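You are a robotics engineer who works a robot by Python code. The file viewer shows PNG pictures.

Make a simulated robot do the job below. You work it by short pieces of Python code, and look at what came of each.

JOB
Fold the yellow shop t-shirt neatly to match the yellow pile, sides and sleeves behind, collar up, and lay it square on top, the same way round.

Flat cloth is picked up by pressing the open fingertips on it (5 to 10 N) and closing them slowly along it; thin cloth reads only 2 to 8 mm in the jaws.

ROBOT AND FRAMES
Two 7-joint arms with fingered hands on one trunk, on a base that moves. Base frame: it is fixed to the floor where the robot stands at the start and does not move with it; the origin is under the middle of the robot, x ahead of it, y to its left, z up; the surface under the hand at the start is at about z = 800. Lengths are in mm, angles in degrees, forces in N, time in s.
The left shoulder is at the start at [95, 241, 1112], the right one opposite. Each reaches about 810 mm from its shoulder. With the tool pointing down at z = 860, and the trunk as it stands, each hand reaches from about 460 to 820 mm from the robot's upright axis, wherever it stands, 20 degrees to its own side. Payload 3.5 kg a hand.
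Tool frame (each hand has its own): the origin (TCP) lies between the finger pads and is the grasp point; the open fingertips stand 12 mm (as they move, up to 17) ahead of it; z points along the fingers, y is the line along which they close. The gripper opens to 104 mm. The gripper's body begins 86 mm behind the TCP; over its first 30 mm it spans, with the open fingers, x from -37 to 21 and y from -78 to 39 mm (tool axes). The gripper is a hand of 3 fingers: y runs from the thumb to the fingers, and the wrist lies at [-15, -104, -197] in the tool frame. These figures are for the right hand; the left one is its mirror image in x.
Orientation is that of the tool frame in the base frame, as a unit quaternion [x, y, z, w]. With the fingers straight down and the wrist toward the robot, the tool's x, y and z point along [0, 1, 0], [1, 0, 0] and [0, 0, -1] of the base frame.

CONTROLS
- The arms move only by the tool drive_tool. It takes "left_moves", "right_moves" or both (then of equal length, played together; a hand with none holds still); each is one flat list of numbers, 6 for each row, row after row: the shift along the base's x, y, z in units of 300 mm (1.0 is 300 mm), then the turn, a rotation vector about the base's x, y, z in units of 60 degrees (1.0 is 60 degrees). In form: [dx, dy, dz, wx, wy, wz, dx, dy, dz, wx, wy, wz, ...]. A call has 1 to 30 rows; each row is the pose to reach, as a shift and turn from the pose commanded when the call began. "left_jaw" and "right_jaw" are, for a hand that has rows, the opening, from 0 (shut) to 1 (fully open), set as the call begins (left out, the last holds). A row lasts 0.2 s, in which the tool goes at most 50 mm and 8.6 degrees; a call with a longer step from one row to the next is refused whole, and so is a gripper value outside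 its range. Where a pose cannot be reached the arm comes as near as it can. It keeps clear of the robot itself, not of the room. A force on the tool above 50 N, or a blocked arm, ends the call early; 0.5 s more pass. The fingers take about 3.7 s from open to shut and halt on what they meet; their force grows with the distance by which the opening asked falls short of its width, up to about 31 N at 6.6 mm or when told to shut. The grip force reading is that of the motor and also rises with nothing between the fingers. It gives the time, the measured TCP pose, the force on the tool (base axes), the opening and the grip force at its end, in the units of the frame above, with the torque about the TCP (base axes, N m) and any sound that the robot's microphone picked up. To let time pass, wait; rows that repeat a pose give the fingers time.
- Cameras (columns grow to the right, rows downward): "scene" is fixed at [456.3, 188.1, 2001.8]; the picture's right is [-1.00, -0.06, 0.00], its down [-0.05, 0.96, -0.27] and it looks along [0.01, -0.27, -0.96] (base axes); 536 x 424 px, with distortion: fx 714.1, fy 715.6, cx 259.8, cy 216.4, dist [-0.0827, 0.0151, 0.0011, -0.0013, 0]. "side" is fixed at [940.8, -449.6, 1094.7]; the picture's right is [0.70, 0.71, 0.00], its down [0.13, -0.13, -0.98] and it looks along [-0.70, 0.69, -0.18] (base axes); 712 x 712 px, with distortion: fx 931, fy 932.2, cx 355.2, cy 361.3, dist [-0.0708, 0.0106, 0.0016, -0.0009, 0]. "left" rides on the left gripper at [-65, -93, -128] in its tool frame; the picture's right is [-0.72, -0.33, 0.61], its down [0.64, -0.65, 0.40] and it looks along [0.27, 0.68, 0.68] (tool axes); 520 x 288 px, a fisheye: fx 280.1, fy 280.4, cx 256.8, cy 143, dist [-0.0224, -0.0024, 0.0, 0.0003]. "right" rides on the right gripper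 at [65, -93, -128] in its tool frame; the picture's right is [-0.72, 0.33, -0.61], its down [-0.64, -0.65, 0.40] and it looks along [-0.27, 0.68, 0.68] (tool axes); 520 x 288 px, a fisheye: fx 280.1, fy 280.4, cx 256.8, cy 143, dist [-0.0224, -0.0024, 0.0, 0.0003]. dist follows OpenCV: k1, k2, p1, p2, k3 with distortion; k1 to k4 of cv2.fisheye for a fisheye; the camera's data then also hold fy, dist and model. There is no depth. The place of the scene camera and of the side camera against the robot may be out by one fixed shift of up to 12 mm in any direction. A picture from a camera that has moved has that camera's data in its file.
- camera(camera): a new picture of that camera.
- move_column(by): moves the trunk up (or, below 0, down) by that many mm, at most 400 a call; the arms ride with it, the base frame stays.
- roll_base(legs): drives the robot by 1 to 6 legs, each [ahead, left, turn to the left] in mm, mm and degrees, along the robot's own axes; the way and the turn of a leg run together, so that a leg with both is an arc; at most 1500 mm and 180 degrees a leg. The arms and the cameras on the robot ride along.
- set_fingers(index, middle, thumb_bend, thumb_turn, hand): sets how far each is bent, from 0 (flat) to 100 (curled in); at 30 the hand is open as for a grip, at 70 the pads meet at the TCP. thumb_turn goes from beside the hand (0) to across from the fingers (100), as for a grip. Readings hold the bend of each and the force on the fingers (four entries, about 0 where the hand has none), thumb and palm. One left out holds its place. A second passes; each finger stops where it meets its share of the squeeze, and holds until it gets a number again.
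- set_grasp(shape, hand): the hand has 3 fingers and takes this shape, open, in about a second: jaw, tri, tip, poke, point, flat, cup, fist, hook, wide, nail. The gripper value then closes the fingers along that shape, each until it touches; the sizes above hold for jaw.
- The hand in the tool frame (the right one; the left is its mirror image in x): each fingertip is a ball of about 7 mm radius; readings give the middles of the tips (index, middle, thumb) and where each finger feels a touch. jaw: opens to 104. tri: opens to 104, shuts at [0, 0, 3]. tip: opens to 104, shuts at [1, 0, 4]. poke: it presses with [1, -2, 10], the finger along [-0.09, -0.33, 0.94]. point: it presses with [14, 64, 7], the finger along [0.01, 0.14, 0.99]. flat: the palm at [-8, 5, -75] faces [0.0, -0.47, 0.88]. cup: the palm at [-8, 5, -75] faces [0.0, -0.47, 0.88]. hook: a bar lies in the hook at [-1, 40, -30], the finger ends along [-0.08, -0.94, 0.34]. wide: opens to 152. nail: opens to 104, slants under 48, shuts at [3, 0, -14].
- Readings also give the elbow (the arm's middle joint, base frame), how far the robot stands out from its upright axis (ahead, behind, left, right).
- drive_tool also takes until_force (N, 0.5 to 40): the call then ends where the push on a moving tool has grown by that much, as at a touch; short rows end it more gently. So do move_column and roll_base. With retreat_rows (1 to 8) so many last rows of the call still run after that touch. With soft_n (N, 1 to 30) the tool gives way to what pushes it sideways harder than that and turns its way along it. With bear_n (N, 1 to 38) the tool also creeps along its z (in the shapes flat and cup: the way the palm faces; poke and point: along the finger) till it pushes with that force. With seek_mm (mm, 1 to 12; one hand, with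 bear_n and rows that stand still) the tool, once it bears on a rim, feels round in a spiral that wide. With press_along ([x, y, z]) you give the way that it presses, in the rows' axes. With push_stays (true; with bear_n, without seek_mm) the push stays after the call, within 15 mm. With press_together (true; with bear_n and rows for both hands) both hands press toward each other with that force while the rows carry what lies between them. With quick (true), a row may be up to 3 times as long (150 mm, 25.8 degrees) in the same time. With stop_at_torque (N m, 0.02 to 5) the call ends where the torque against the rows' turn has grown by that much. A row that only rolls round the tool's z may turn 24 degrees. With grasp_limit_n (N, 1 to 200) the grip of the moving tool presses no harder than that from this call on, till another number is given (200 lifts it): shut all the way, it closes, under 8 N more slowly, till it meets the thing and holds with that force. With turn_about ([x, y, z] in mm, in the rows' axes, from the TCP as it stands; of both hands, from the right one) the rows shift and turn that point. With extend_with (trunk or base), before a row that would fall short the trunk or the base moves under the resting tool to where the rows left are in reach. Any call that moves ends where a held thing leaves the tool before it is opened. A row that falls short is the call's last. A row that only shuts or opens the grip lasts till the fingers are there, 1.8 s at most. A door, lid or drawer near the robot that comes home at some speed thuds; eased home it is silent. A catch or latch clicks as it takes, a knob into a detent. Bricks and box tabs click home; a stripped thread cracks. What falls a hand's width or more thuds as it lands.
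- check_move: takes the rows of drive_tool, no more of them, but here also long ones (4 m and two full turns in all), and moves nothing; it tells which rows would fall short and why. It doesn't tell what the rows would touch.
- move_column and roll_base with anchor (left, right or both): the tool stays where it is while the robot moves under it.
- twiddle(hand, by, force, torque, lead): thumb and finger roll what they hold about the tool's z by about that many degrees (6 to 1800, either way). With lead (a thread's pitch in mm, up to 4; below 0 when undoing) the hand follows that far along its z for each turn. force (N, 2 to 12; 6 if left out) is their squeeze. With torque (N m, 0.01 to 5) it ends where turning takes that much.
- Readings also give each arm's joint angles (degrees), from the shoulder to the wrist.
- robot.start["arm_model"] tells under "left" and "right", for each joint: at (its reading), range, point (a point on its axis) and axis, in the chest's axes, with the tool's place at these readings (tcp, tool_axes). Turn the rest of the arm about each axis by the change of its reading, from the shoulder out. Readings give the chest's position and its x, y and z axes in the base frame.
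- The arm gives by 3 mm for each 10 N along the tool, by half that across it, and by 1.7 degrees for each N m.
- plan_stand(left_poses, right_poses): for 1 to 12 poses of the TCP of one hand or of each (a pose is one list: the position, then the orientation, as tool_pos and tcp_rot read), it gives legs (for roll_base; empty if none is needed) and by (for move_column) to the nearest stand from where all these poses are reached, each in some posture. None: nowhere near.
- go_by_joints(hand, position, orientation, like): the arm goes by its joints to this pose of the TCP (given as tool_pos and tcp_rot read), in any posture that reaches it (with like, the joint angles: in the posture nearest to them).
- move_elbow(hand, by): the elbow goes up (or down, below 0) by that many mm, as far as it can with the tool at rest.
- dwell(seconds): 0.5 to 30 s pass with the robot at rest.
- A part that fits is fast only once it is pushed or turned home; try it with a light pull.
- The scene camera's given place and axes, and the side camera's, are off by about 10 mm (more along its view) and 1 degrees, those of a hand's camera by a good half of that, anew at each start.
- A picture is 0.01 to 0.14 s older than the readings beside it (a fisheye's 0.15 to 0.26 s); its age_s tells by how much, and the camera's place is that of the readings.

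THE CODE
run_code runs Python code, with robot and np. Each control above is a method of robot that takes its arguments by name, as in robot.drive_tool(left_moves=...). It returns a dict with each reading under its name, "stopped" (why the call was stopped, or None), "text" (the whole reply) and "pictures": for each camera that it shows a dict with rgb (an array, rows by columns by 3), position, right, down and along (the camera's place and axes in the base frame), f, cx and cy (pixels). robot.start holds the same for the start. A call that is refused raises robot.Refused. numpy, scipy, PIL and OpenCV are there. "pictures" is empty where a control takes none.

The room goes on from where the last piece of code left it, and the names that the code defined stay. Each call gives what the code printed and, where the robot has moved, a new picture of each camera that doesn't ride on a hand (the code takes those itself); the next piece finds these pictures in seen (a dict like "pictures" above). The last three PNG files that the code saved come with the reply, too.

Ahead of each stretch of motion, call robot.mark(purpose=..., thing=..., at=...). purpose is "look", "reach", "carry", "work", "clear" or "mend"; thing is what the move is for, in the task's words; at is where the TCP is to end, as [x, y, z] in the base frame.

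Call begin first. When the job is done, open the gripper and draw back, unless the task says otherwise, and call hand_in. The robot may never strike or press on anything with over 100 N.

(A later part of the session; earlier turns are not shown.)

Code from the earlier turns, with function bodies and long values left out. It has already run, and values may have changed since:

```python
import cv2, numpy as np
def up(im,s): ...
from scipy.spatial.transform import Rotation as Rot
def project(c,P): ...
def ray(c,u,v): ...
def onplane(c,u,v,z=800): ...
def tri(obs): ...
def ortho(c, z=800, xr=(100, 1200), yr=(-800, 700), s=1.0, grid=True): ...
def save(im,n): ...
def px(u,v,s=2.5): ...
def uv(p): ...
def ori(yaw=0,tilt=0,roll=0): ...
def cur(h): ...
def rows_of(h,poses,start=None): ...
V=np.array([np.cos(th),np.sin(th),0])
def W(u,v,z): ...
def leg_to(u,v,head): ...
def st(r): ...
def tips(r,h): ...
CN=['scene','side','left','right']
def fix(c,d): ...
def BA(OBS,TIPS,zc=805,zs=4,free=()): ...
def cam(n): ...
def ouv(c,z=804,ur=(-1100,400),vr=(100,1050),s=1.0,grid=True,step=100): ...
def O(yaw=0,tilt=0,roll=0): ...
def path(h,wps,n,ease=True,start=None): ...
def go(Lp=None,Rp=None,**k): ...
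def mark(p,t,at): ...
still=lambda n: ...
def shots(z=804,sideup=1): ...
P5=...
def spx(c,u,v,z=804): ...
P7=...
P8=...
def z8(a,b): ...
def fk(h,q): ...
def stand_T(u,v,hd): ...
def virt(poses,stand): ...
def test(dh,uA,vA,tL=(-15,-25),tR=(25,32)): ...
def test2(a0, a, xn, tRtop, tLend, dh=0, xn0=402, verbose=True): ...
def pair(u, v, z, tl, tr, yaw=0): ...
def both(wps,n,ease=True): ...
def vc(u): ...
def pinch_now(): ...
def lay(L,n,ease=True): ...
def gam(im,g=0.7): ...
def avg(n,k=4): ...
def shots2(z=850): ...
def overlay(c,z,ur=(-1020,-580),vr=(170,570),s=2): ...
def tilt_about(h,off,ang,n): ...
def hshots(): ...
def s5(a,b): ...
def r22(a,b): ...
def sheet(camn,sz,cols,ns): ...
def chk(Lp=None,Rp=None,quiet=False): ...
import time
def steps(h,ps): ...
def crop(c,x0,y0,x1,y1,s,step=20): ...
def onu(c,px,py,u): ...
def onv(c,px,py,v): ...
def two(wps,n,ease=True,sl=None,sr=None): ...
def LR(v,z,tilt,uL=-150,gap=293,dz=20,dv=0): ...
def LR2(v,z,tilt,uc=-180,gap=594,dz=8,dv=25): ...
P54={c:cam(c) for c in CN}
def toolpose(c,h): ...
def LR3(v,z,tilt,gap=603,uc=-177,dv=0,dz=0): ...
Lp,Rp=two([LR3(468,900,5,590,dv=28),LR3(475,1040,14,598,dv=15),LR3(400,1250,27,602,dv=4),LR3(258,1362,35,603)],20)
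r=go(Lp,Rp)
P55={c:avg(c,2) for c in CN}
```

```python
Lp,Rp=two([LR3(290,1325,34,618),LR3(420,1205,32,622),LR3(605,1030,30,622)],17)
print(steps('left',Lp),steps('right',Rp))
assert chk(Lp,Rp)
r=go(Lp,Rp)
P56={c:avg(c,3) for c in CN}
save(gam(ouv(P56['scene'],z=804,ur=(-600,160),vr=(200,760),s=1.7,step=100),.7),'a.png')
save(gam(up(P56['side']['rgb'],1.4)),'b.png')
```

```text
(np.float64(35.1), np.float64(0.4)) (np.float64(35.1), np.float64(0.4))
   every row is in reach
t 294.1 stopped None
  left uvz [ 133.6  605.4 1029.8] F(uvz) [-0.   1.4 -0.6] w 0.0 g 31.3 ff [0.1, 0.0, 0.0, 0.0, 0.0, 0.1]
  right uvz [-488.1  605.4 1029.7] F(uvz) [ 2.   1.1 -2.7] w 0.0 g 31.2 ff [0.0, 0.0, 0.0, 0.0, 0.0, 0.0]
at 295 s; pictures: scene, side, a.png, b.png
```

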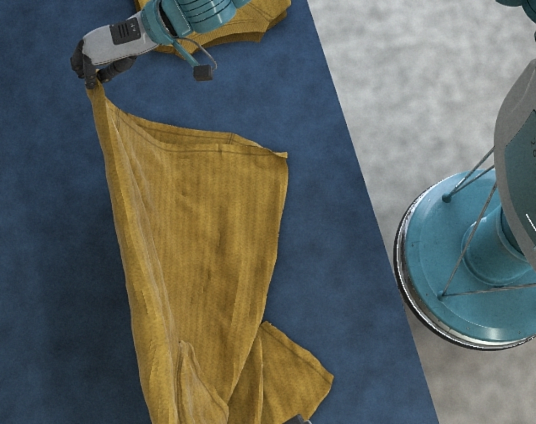

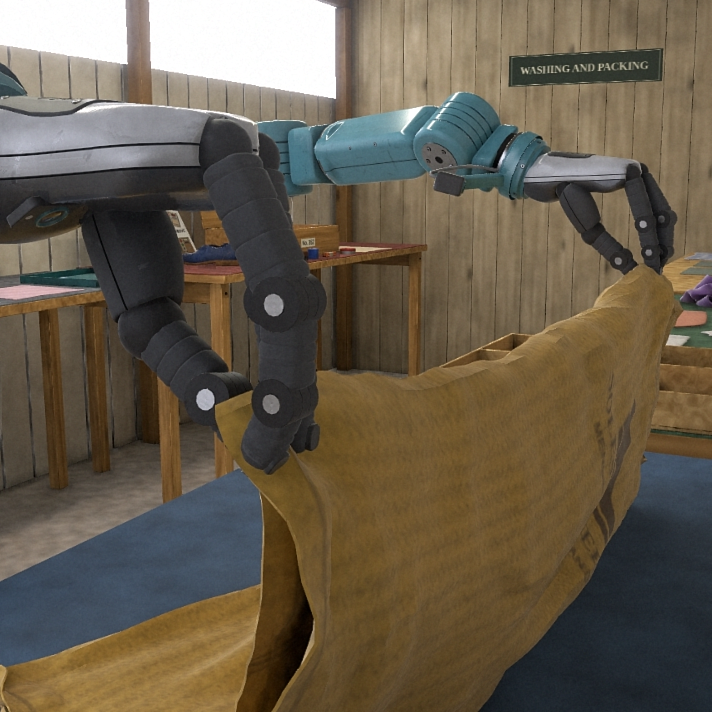

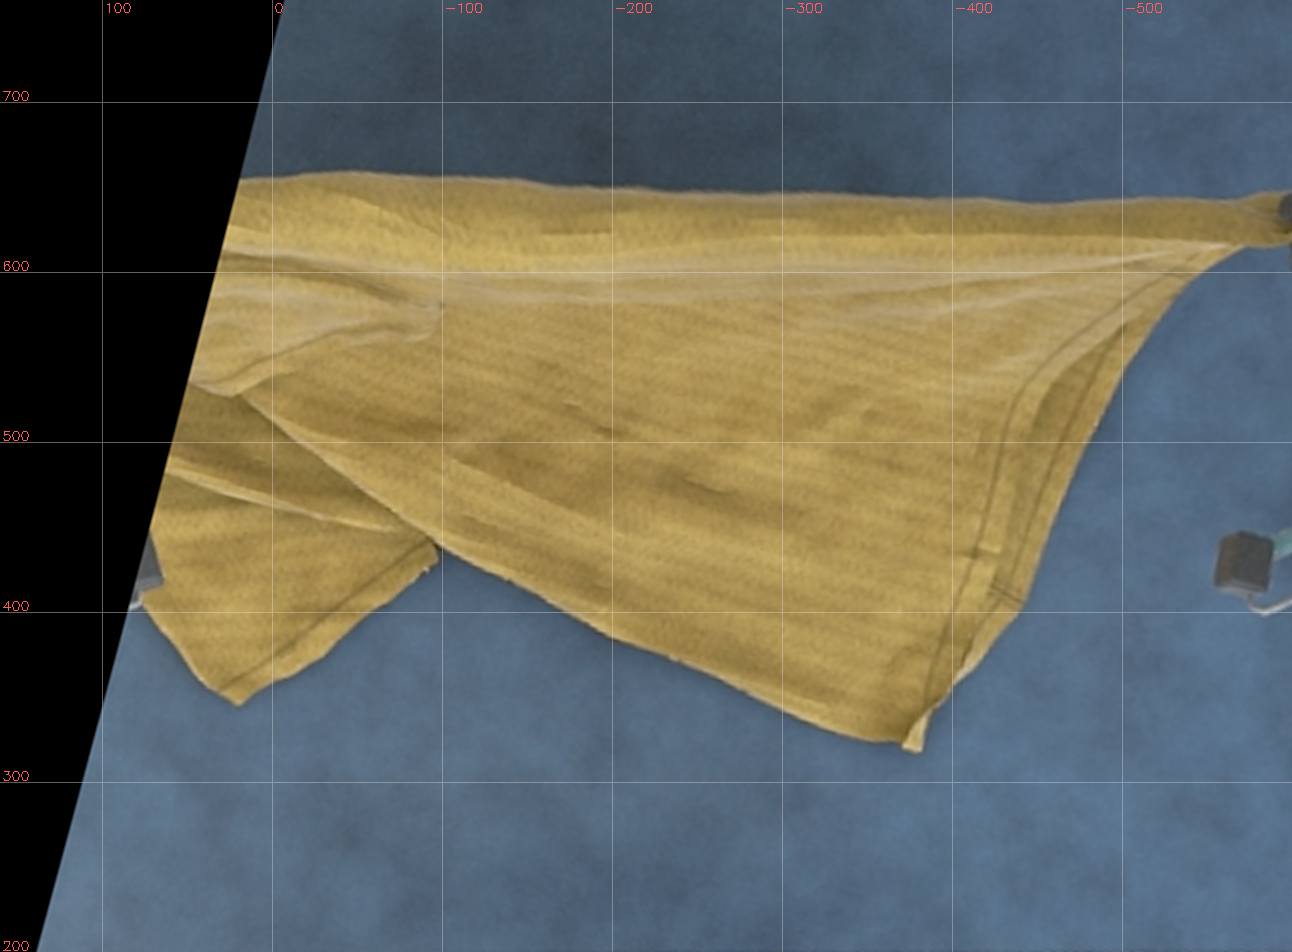

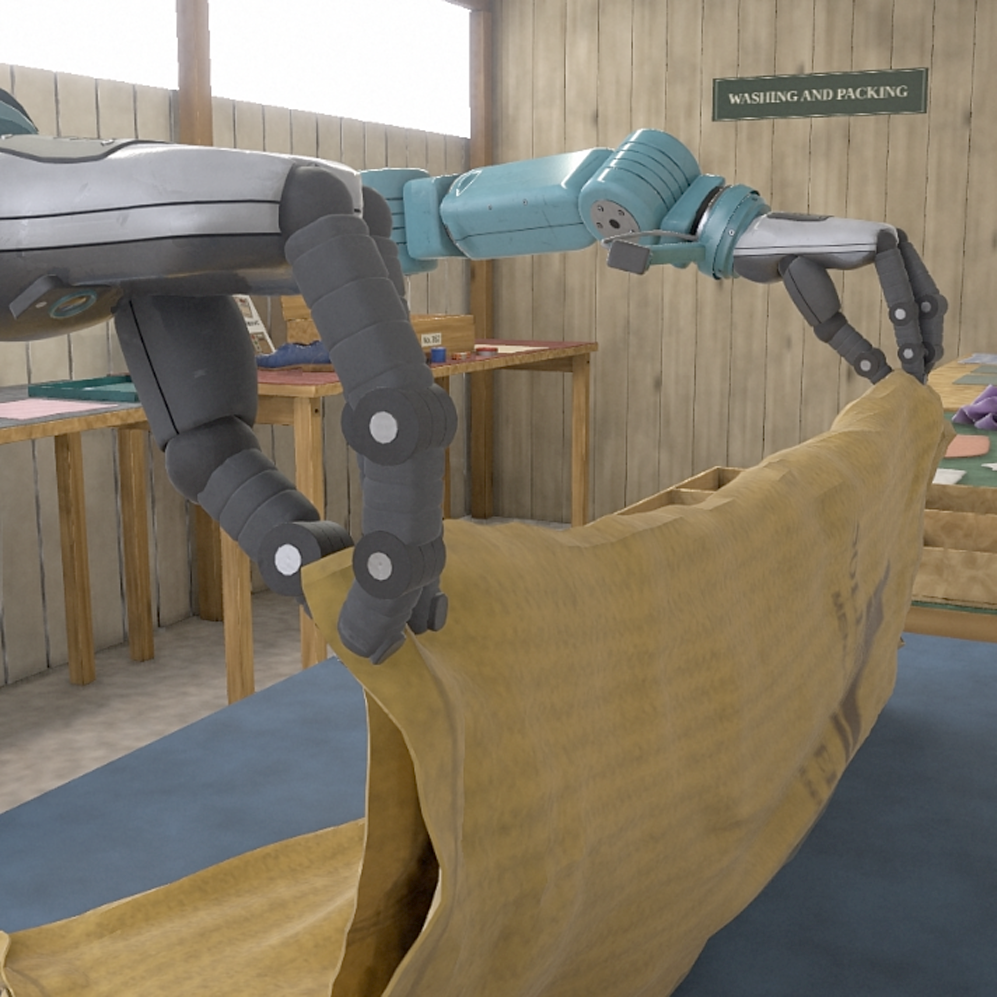

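```python
sc=avg('scene',16)
save(gam(ouv(sc,z=803,ur=(-520,-320),vr=(290,560),s=4.4,step=50),.7),'a.png')
ll=avg('left',3);rr=avg('right',3)
save(gam(np.vstack([up(ll['rgb'],2),up(rr['rgb'],2)])),'h.png')
```

```text
at 295 s; pictures: a.png, h.png
```

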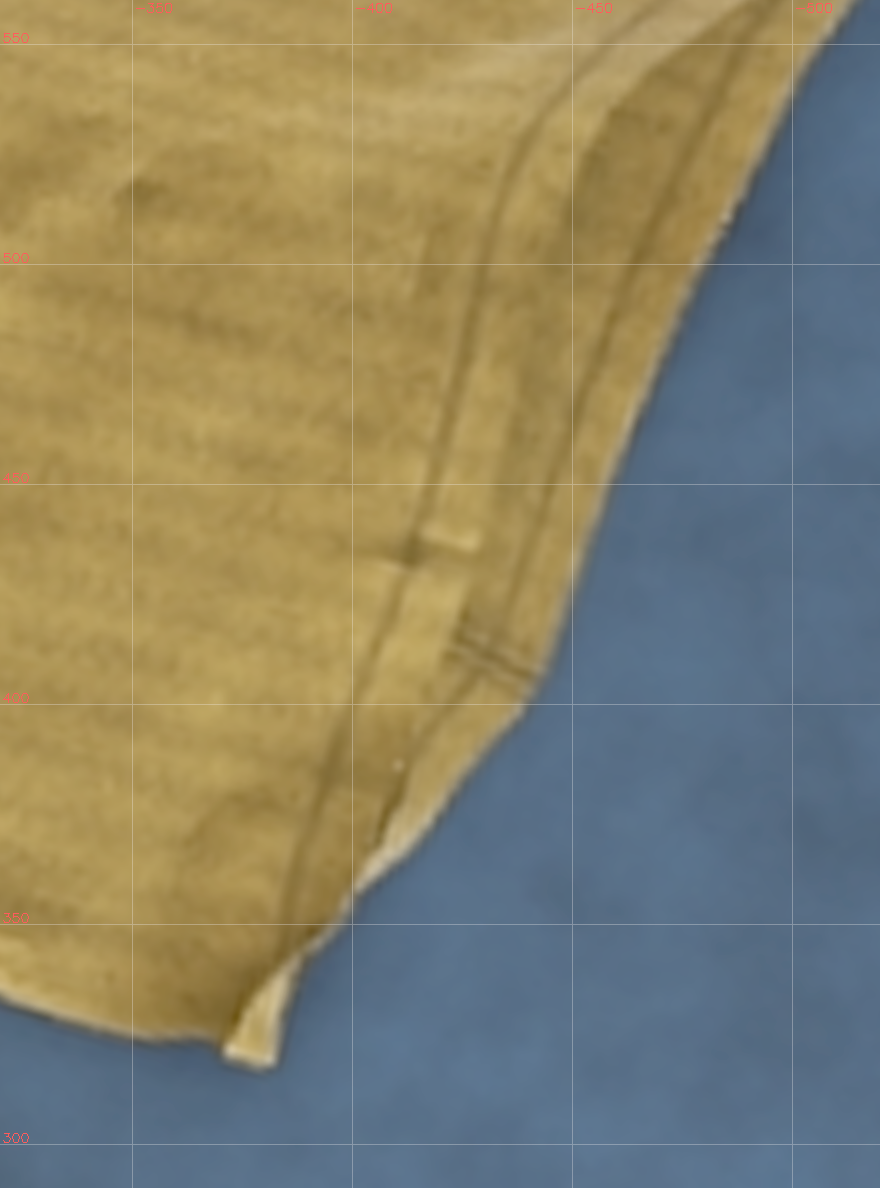

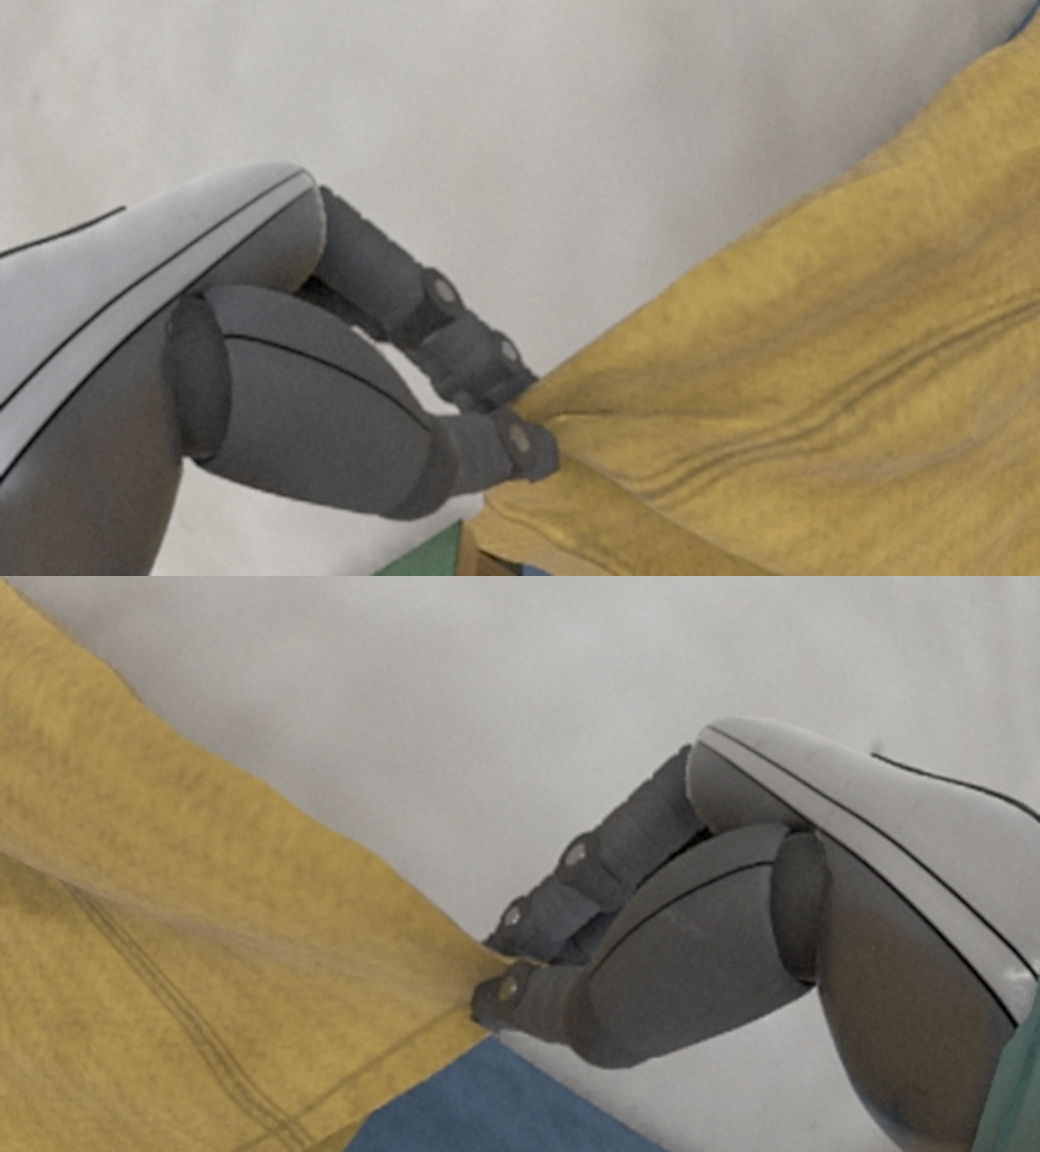

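```python
Lp,Rp=two([((W(50,612,885),O(0,25,0)),(W(-465,612,885),O(0,25,0)))],7)
assert chk(Lp,Rp)
mark('mend','yellow t-shirt: set it down to retake the hem at its seam',Lp[-1][0])
r=go(Lp,Rp)
(pl,ql),(pr,qr)=cur('left'),cur('right')
n0=3;n=12
Lp=[(pl,ql)]*n0+path('left',[(pl+[0,0,45]-20*V,O(0,20,0)),(W(95,510,915),O(0,5,0)),(W(110,470,875),O(0,0,0))],n)
Rp=[(pr,qr)]*n0+path('right',[(pr+[0,0,45]-20*V,O(0,20,0)),(W(-445,460,910),O(-22,5,0)),(W(-436,408,860),O(-33,0,0))],n)
print(steps('left',Lp),steps('right',Rp))
assert chk(Lp,Rp)
mark('reach','yellow t-shirt: far shoulder and far hem seam',W(-435,408,812))
r=go(Lp,Rp,left_jaw=0.47,right_jaw=0.38)
P57={c:avg(c,4) for c in CN}
save(gam(ouv(P57['scene'],z=804,ur=(-560,160),vr=(200,760),s=1.6,step=100),.7),'a.png')
save(gam(np.hstack([ouv(P57['left'],z=803,ur=(-60,200),vr=(350,640),s=2.8,step=50),ouv(P57['right'],z=803,ur=(-520,-340),vr=(320,523),s=4,step=50)]),.7),'b.png')
save(gam(np.vstack([up(P57['left']['rgb'],2),up(P57['right']['rgb'],2)])),'h.png')
```

```text
every row is in reach
t 297.0 stopped None
  left uvz [ 49.6 612.1 884.9] F(uvz) [-0.1  1.5 -0.7] w 0.0 g 31.5 ff [0.1, 0.1, 0.0, 0.0, 0.0, 0.1]
  right uvz [-466.   611.8  885.6] F(uvz) [ 1.   1.3 -1.3] w 0.0 g 30.6 ff [0.0, 0.0, 0.1, 0.0, 0.0, 0.1]
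(np.float64(24.3), np.float64(3.3)) (np.float64(30.5), np.float64(5.2))
   every row is in reach
t 301.5 stopped None
  left uvz [110.8 469.9 874.8] F(uvz) [-0.   1.   0.2] w 49.3 g 0.1 ff [0.0, 0.0, 0.0, 0.0, 0.1, 0.0]
  right uvz [-434.8  407.8  859.6] F(uvz) [-0.3  0.   0.1] w 40.6 g 0.0 ff [0.1, 0.0, 0.1, 0.0, 0.0, 0.1]
at 301 s; pictures: scene, side, a.png, b.png, h.png
```

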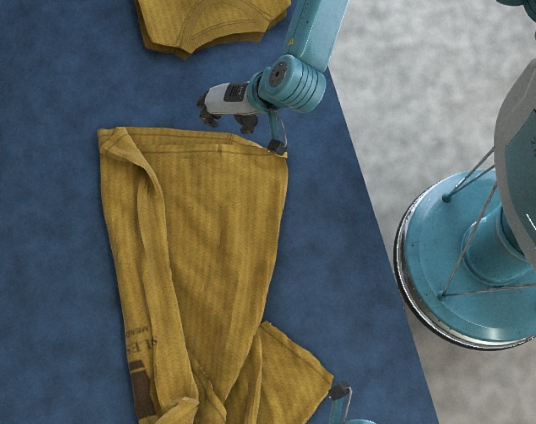

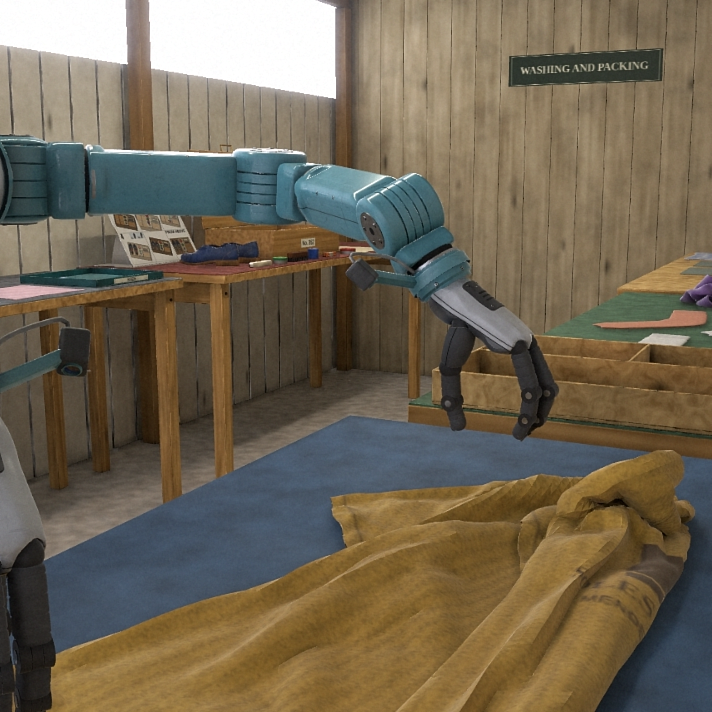

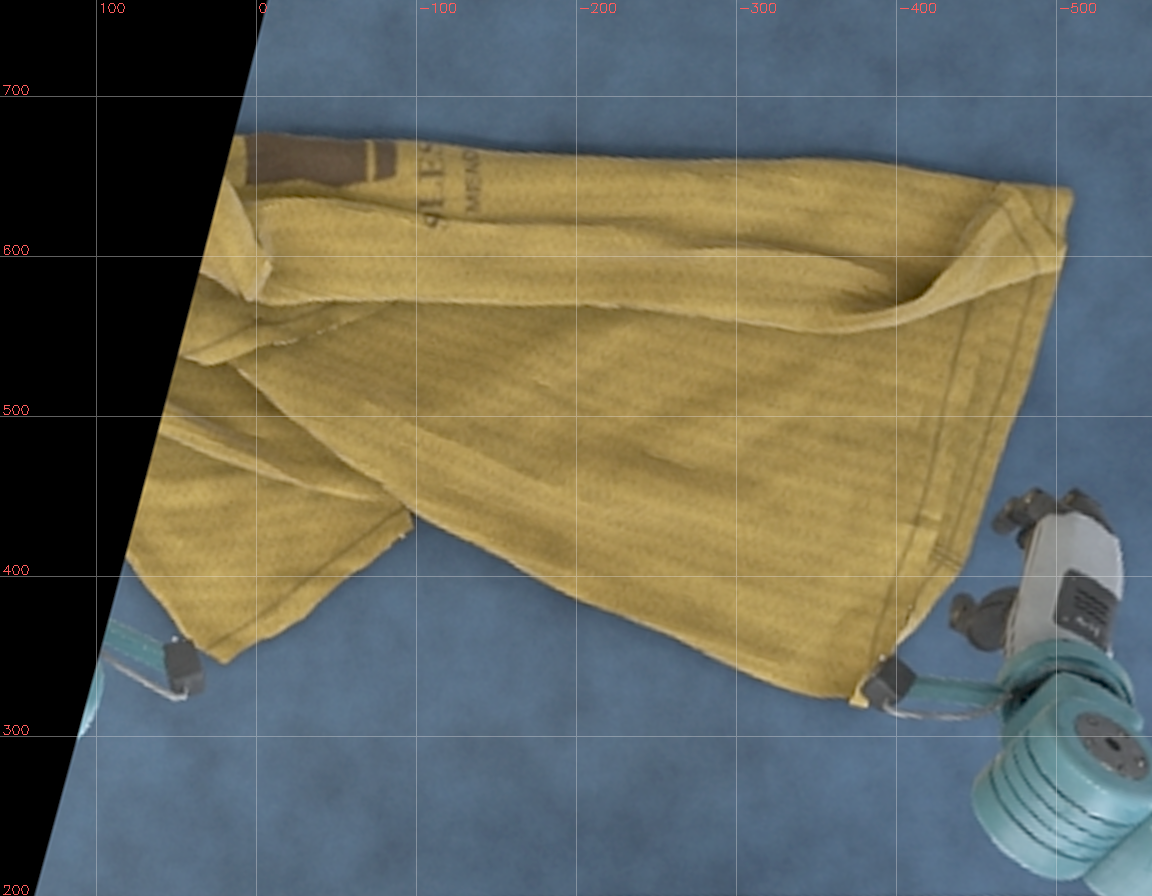

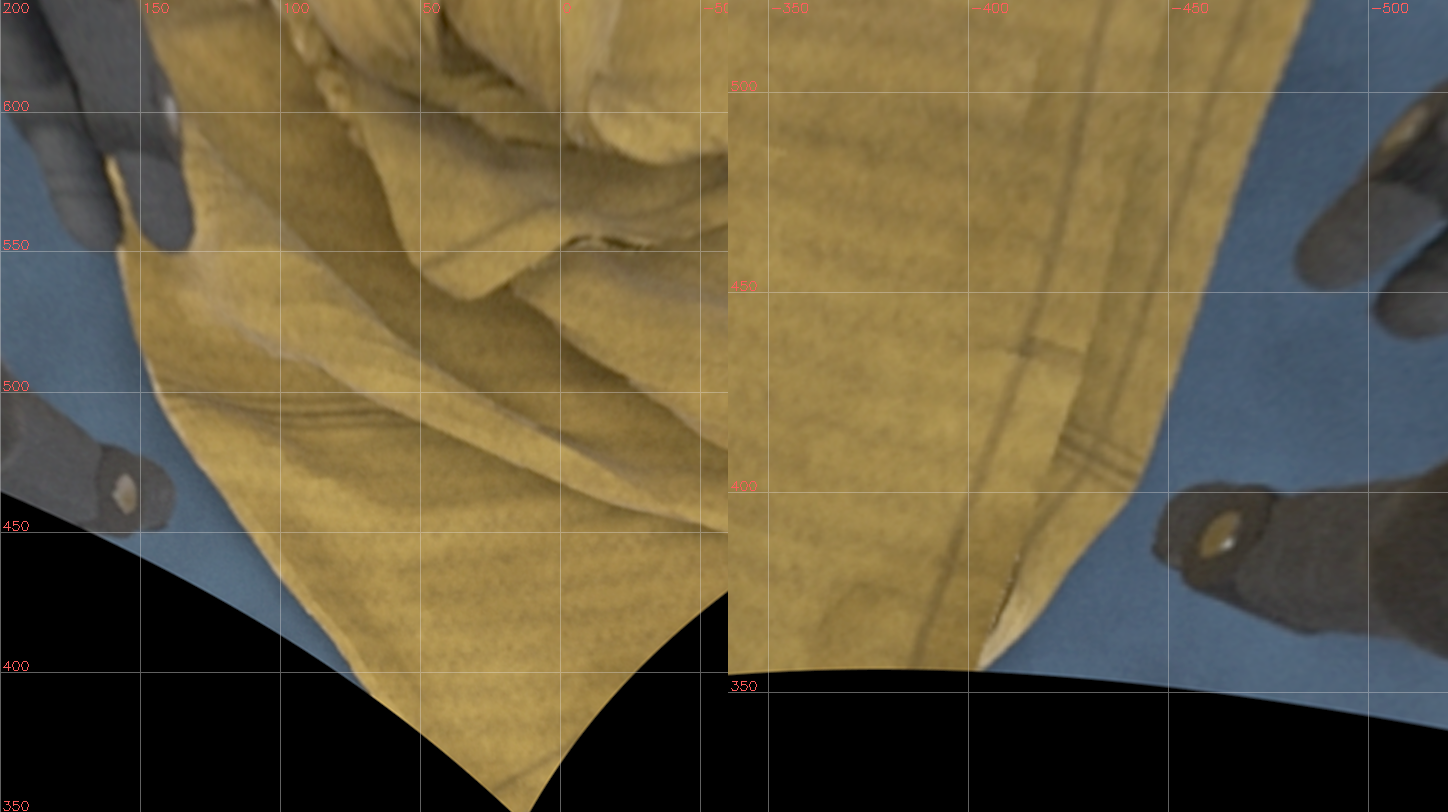

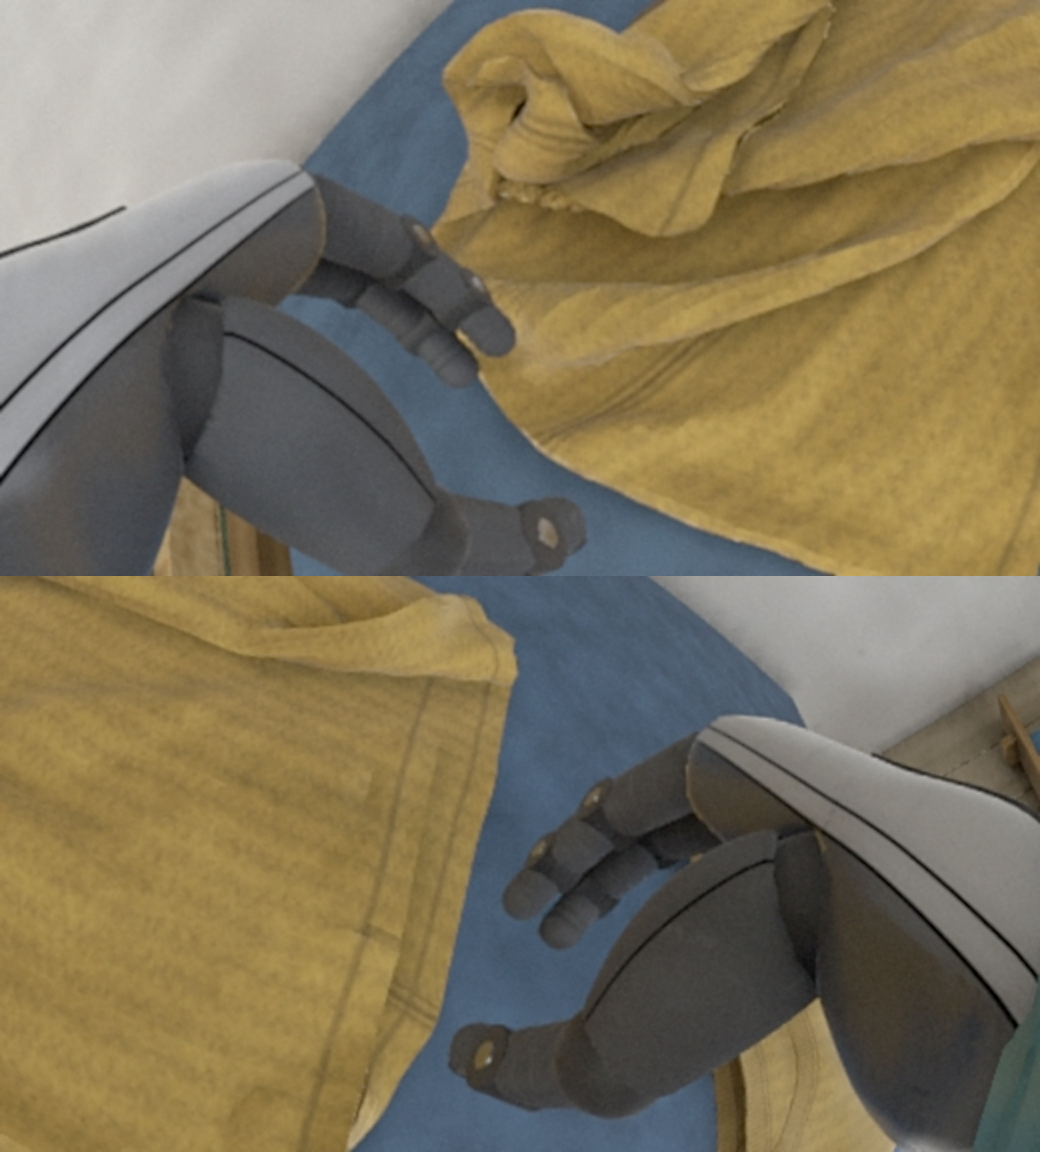

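```python
Lp,Rp=two([((W(122,491,817),O(24,0,0)),(W(-436,408,817),O(-28,0,0)))],5)
assert chk(Lp,Rp)
r=go(Lp,Rp)
r=st(robot.drive_tool(left_moves=still(3),right_moves=still(3),bear_n=7))
P58=cam('right')
r=st(robot.drive_tool(left_moves=still(8),right_moves=still(8),left_jaw=0.0,right_jaw=0.0,bear_n=7))
print(r['left_fingertips'],r['right_fingertips'])
P59={c:cam(c) for c in CN}
save(gam(np.vstack([up(P59['left']['rgb'],2),up(P59['right']['rgb'],2)])),'h.png');save(gam(up(P58['rgb'],2)),'a.png')
```

```text
every row is in reach
t 302.9 stopped None
  left uvz [122.6 490.3 816.9] F(uvz) [-0.3  1.   0. ] w 49.3 g 0.1 ff [0.1, 0.1, 0.0, 0.1, 0.0, 0.0]
  right uvz [-436.7  407.9  817.5] F(uvz) [0.1 0.  0. ] w 40.6 g 0.0 ff [0.0, 0.0, 0.1, 0.0, 0.0, 0.0]
t 304.1 stopped None
  left uvz [122.5 490.6 812.2] F(uvz) [-0.3  0.6  5.8] w 49.4 g 0.0 ff [0.0, 0.1, 0.0, 0.1, 0.0, 0.0]
  right uvz [-436.6  408.5  812.5] F(uvz) [-0.4 -0.7  8.3] w 40.3 g 0.0 ff [0.0, 0.0, 0.0, 0.1, 0.0, 0.0]
t 308.0 stopped None
  left uvz [121.6 491.1 813.3] F(uvz) [-0.2 -0.1  6.9] w 0.0 g 31.4 ff [0.0, 0.0, 0.0, 0.1, 0.0, 0.0]
  right uvz [-436.4  408.4  812.1] F(uvz) [-0.8 -1.2  6.9] w 0.0 g 31.0 ff [0.1, 0.1, 0.0, 0.0, 0.0, 0.0]
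[[-5.7, 3.2, 4.2], [11.0, 2.9, 4.6], [0.2, -10.2, 4.3]] [[5.8, -2.1, 3.9], [-11.2, 0.0, 3.1], [-3.0, -2.8, 1.9]]
at 308 s; pictures: scene, side, h.png, a.png
```

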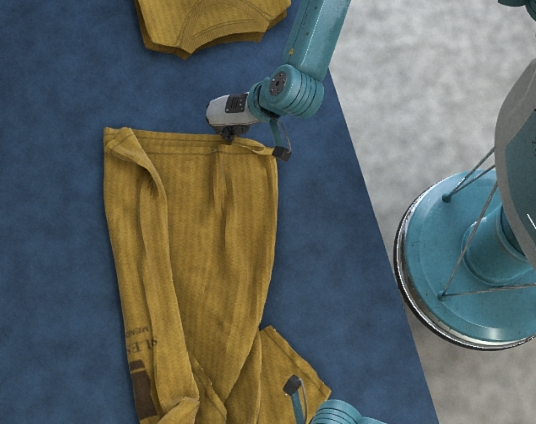

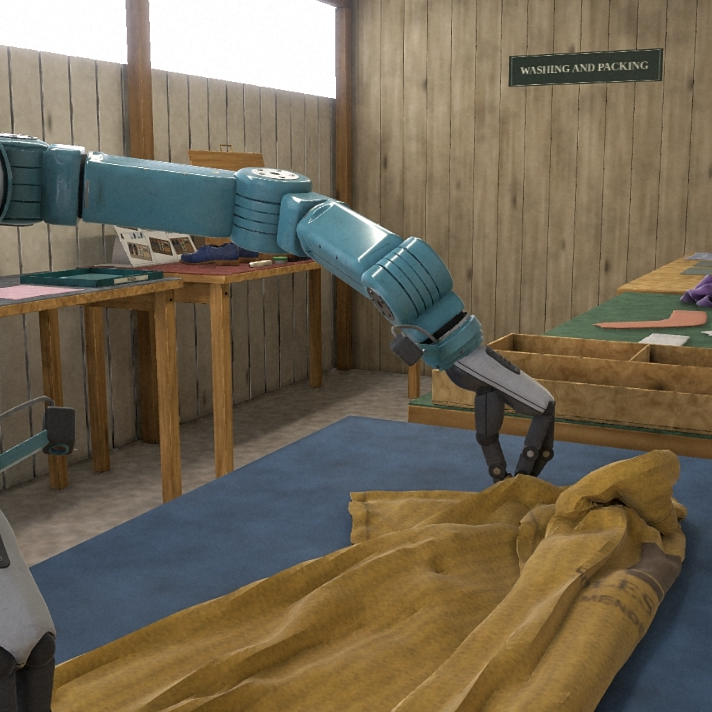

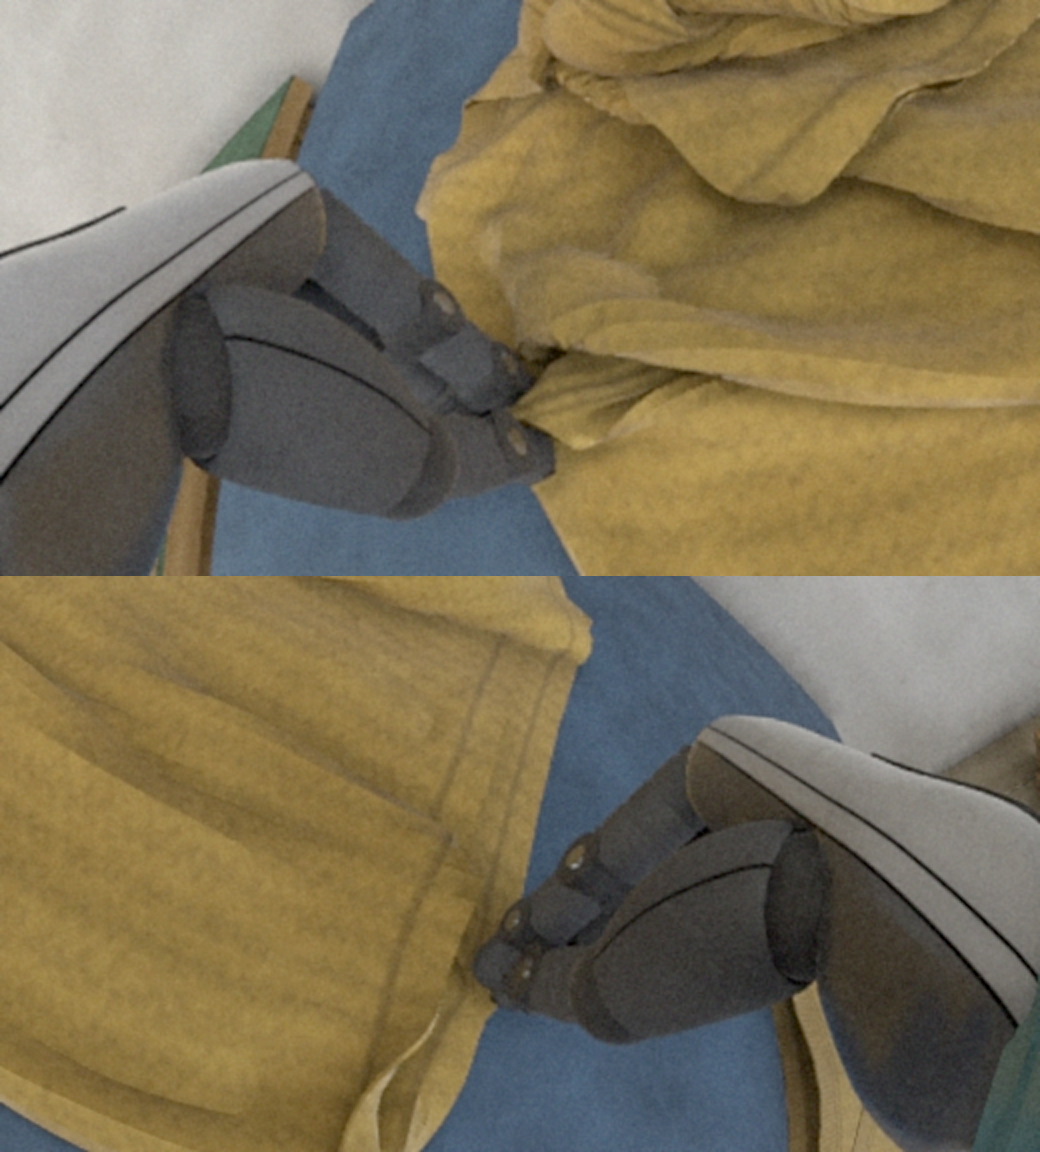

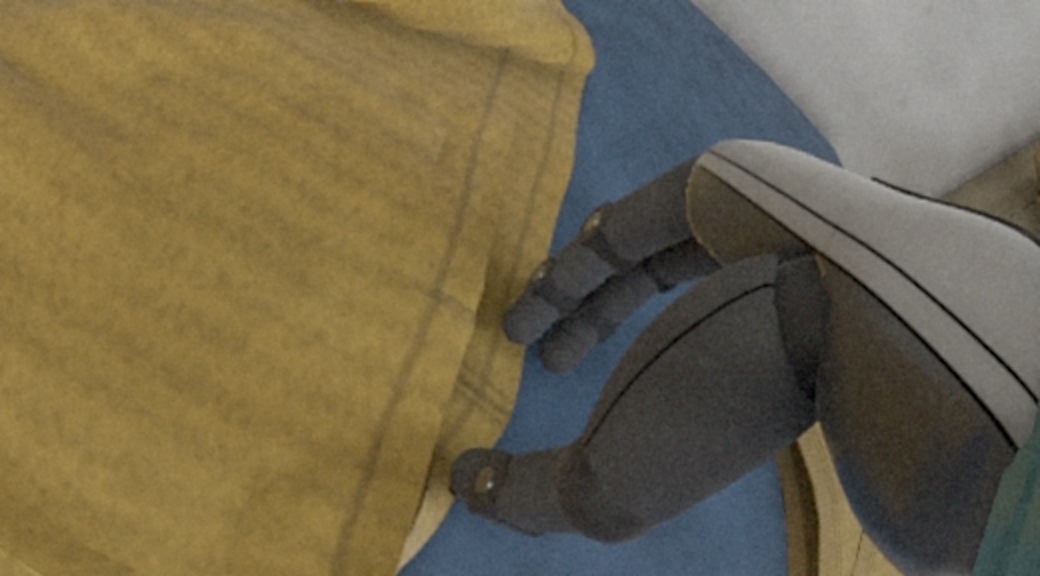

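```python
p,q=cur('right')
r=go(None,path('right',[(p+[0,0,35],q)],4))
print(r['right_fingertips'])
P60={c:avg(c,3) for c in ('right','scene')}
save(gam(up(P60['right']['rgb'],2.4)),'h.png');save(gam(ouv(P60['right'],z=803,ur=(-520,-340),vr=(320,523),s=4,step=50),.7),'a.png')
```

```text
t 310.0 stopped None
  left uvz [121.5 491.3 813.2] F(uvz) [-0.1 -0.1  7.5] w 0.0 g 30.8 ff [0.0, 0.0, 0.0, 0.0, 0.1, 0.0]
  right uvz [-436.3  408.7  842.1] F(uvz) [ 0.2 -0.6  0.3] w 0.0 g 3.0 ff [0.1, 0.0, 0.0, 0.0, 0.0, 0.1]
[[7.2, 4.4, 2.7], [-11.5, 2.8, 3.9], [-2.2, -3.5, 1.6]]
at 310 s; pictures: scene, side, h.png, a.png
```

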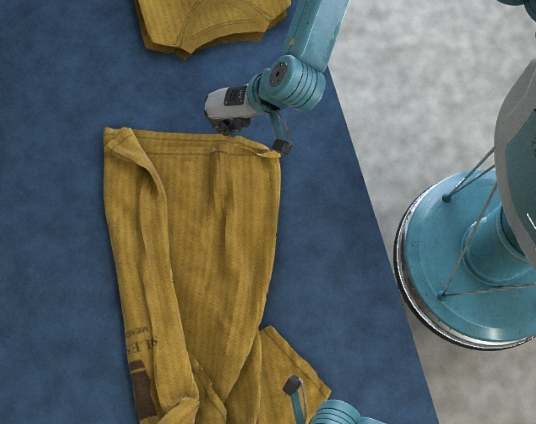

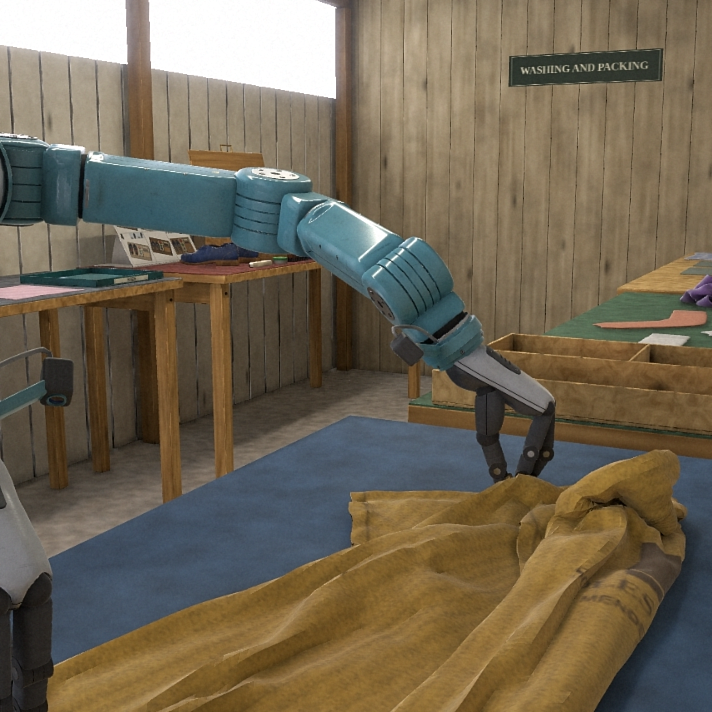

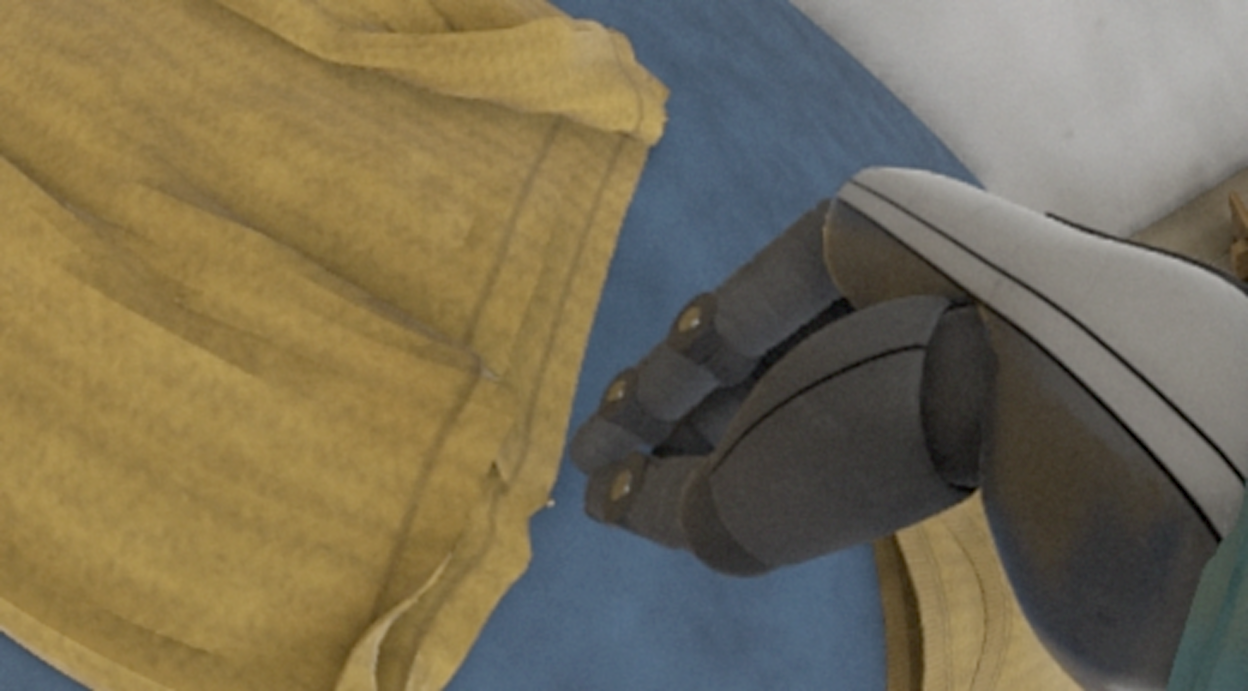

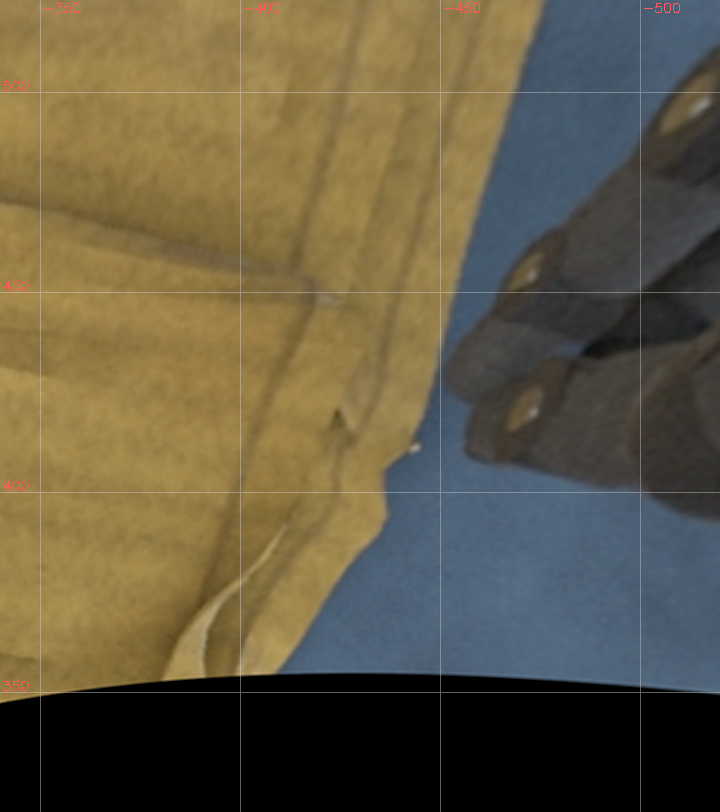

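```python
sc=avg('scene',12)
save(gam(ouv(sc,z=805,ur=(-530,-230),vr=(280,600),s=3.4,step=50),.7),'a.png')
```

```text
at 310 s; pictures: a.png
```

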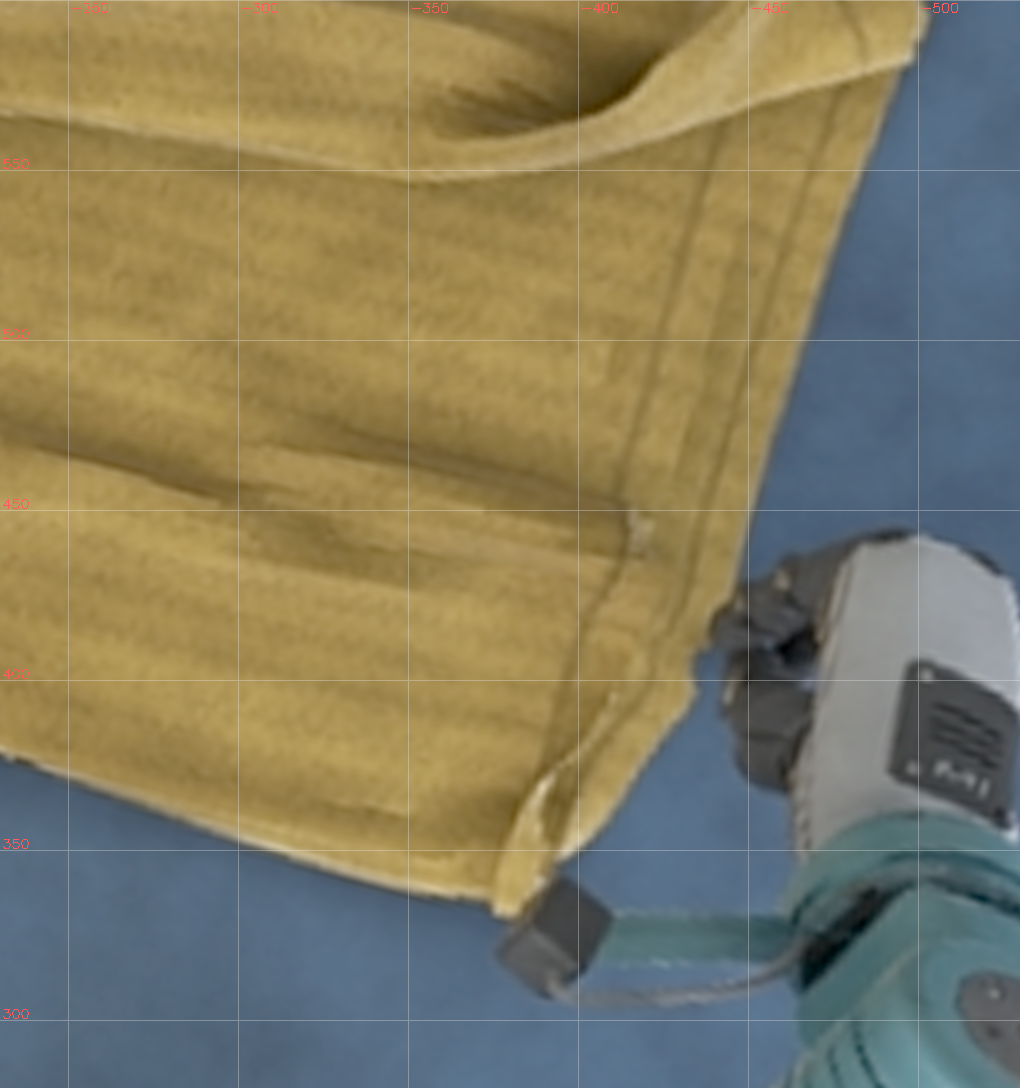

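```python
q=O(-20,0,0)
Rp=path('right',[(W(-395,375,852),O(-24,0,0)),(W(-363,352,840),q),(W(-363,352,818),q)],8)
assert chk(None,Rp)
mark('mend','yellow t-shirt: turn the sagged hem corner back over its seam',W(-440,508,835))
r=go(None,Rp,right_jaw=0.47)
r=st(robot.drive_tool(right_moves=still(3),bear_n=7))
r=st(robot.drive_tool(right_moves=still(8),right_jaw=0.0,bear_n=7))
print(r['right_fingertips'])
Rp=path('right',[(W(-378,378,865),O(-20,0,0)),(W(-412,450,878),O(-18,-5,0)),(W(-440,505,838),O(-15,-12,0))],11)
assert chk(None,Rp)
r=go(None,Rp)
P61={c:avg(c,4) for c in ('right','scene')}
save(gam(up(P61['right']['rgb'],2.2)),'h.png');save(gam(ouv(P61['scene'],z=805,ur=(-530,-130),vr=(280,600),s=3,step=50),.7),'a.png')
```

```text
every row is in reach
t 312.0 stopped None
  left uvz [121.6 491.5 813.2] F(uvz) [-0.1 -0.3  7.9] w 0.0 g 30.9 ff [0.0, 0.0, 0.0, 0.0, 0.1, 0.0]
  right uvz [-363.3  352.   818. ] F(uvz) [-0.3 -0.5  0.2] w 48.4 g 0.2 ff [0.0, 0.1, 0.0, 0.1, 0.0, 0.1]
t 313.0 stopped None
  left uvz [121.5 491.3 813.2] F(uvz) [-0.3  0.4  7.2] w 0.0 g 31.3 ff [0.0, 0.0, 0.1, 0.0, 0.1, 0.1]
  right uvz [-363.5  352.1  813.1] F(uvz) [-0.9 -1.1  5.4] w 48.4 g 0.1 ff [0.1, 0.1, 0.0, 0.0, 0.0, 0.0]
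t 317.0 stopped None
  left uvz [121.5 491.2 813.2] F(uvz) [-0.2  0.3  7.4] w 0.0 g 31.3 ff [0.1, 0.0, 0.0, 0.1, 0.0, 0.0]
  right uvz [-362.7  352.6  813.3] F(uvz) [ 0.4 -0.9  6.6] w 0.0 g 30.9 ff [0.0, 0.0, 0.0, 0.0, 0.0, 0.0]
[[7.6, 4.2, 4.4], [-10.0, 2.3, 4.3], [1.6, -9.5, 4.0]]
   every row is in reach
t 319.6 stopped None
  left uvz [121.5 491.4 813.2] F(uvz) [-0.4  0.1  7.3] w 0.0 g 30.9 ff [0.0, 0.0, 0.1, 0.1, 0.1, 0.0]
  right uvz [-440.1  504.   834.8] F(uvz) [ 0.3 -1.   0.5] w 0.0 g 30.8 ff [0.1, 0.1, 0.0, 0.0, 0.0, 0.0]
at 320 s; pictures: scene, side, h.png, a.png
```

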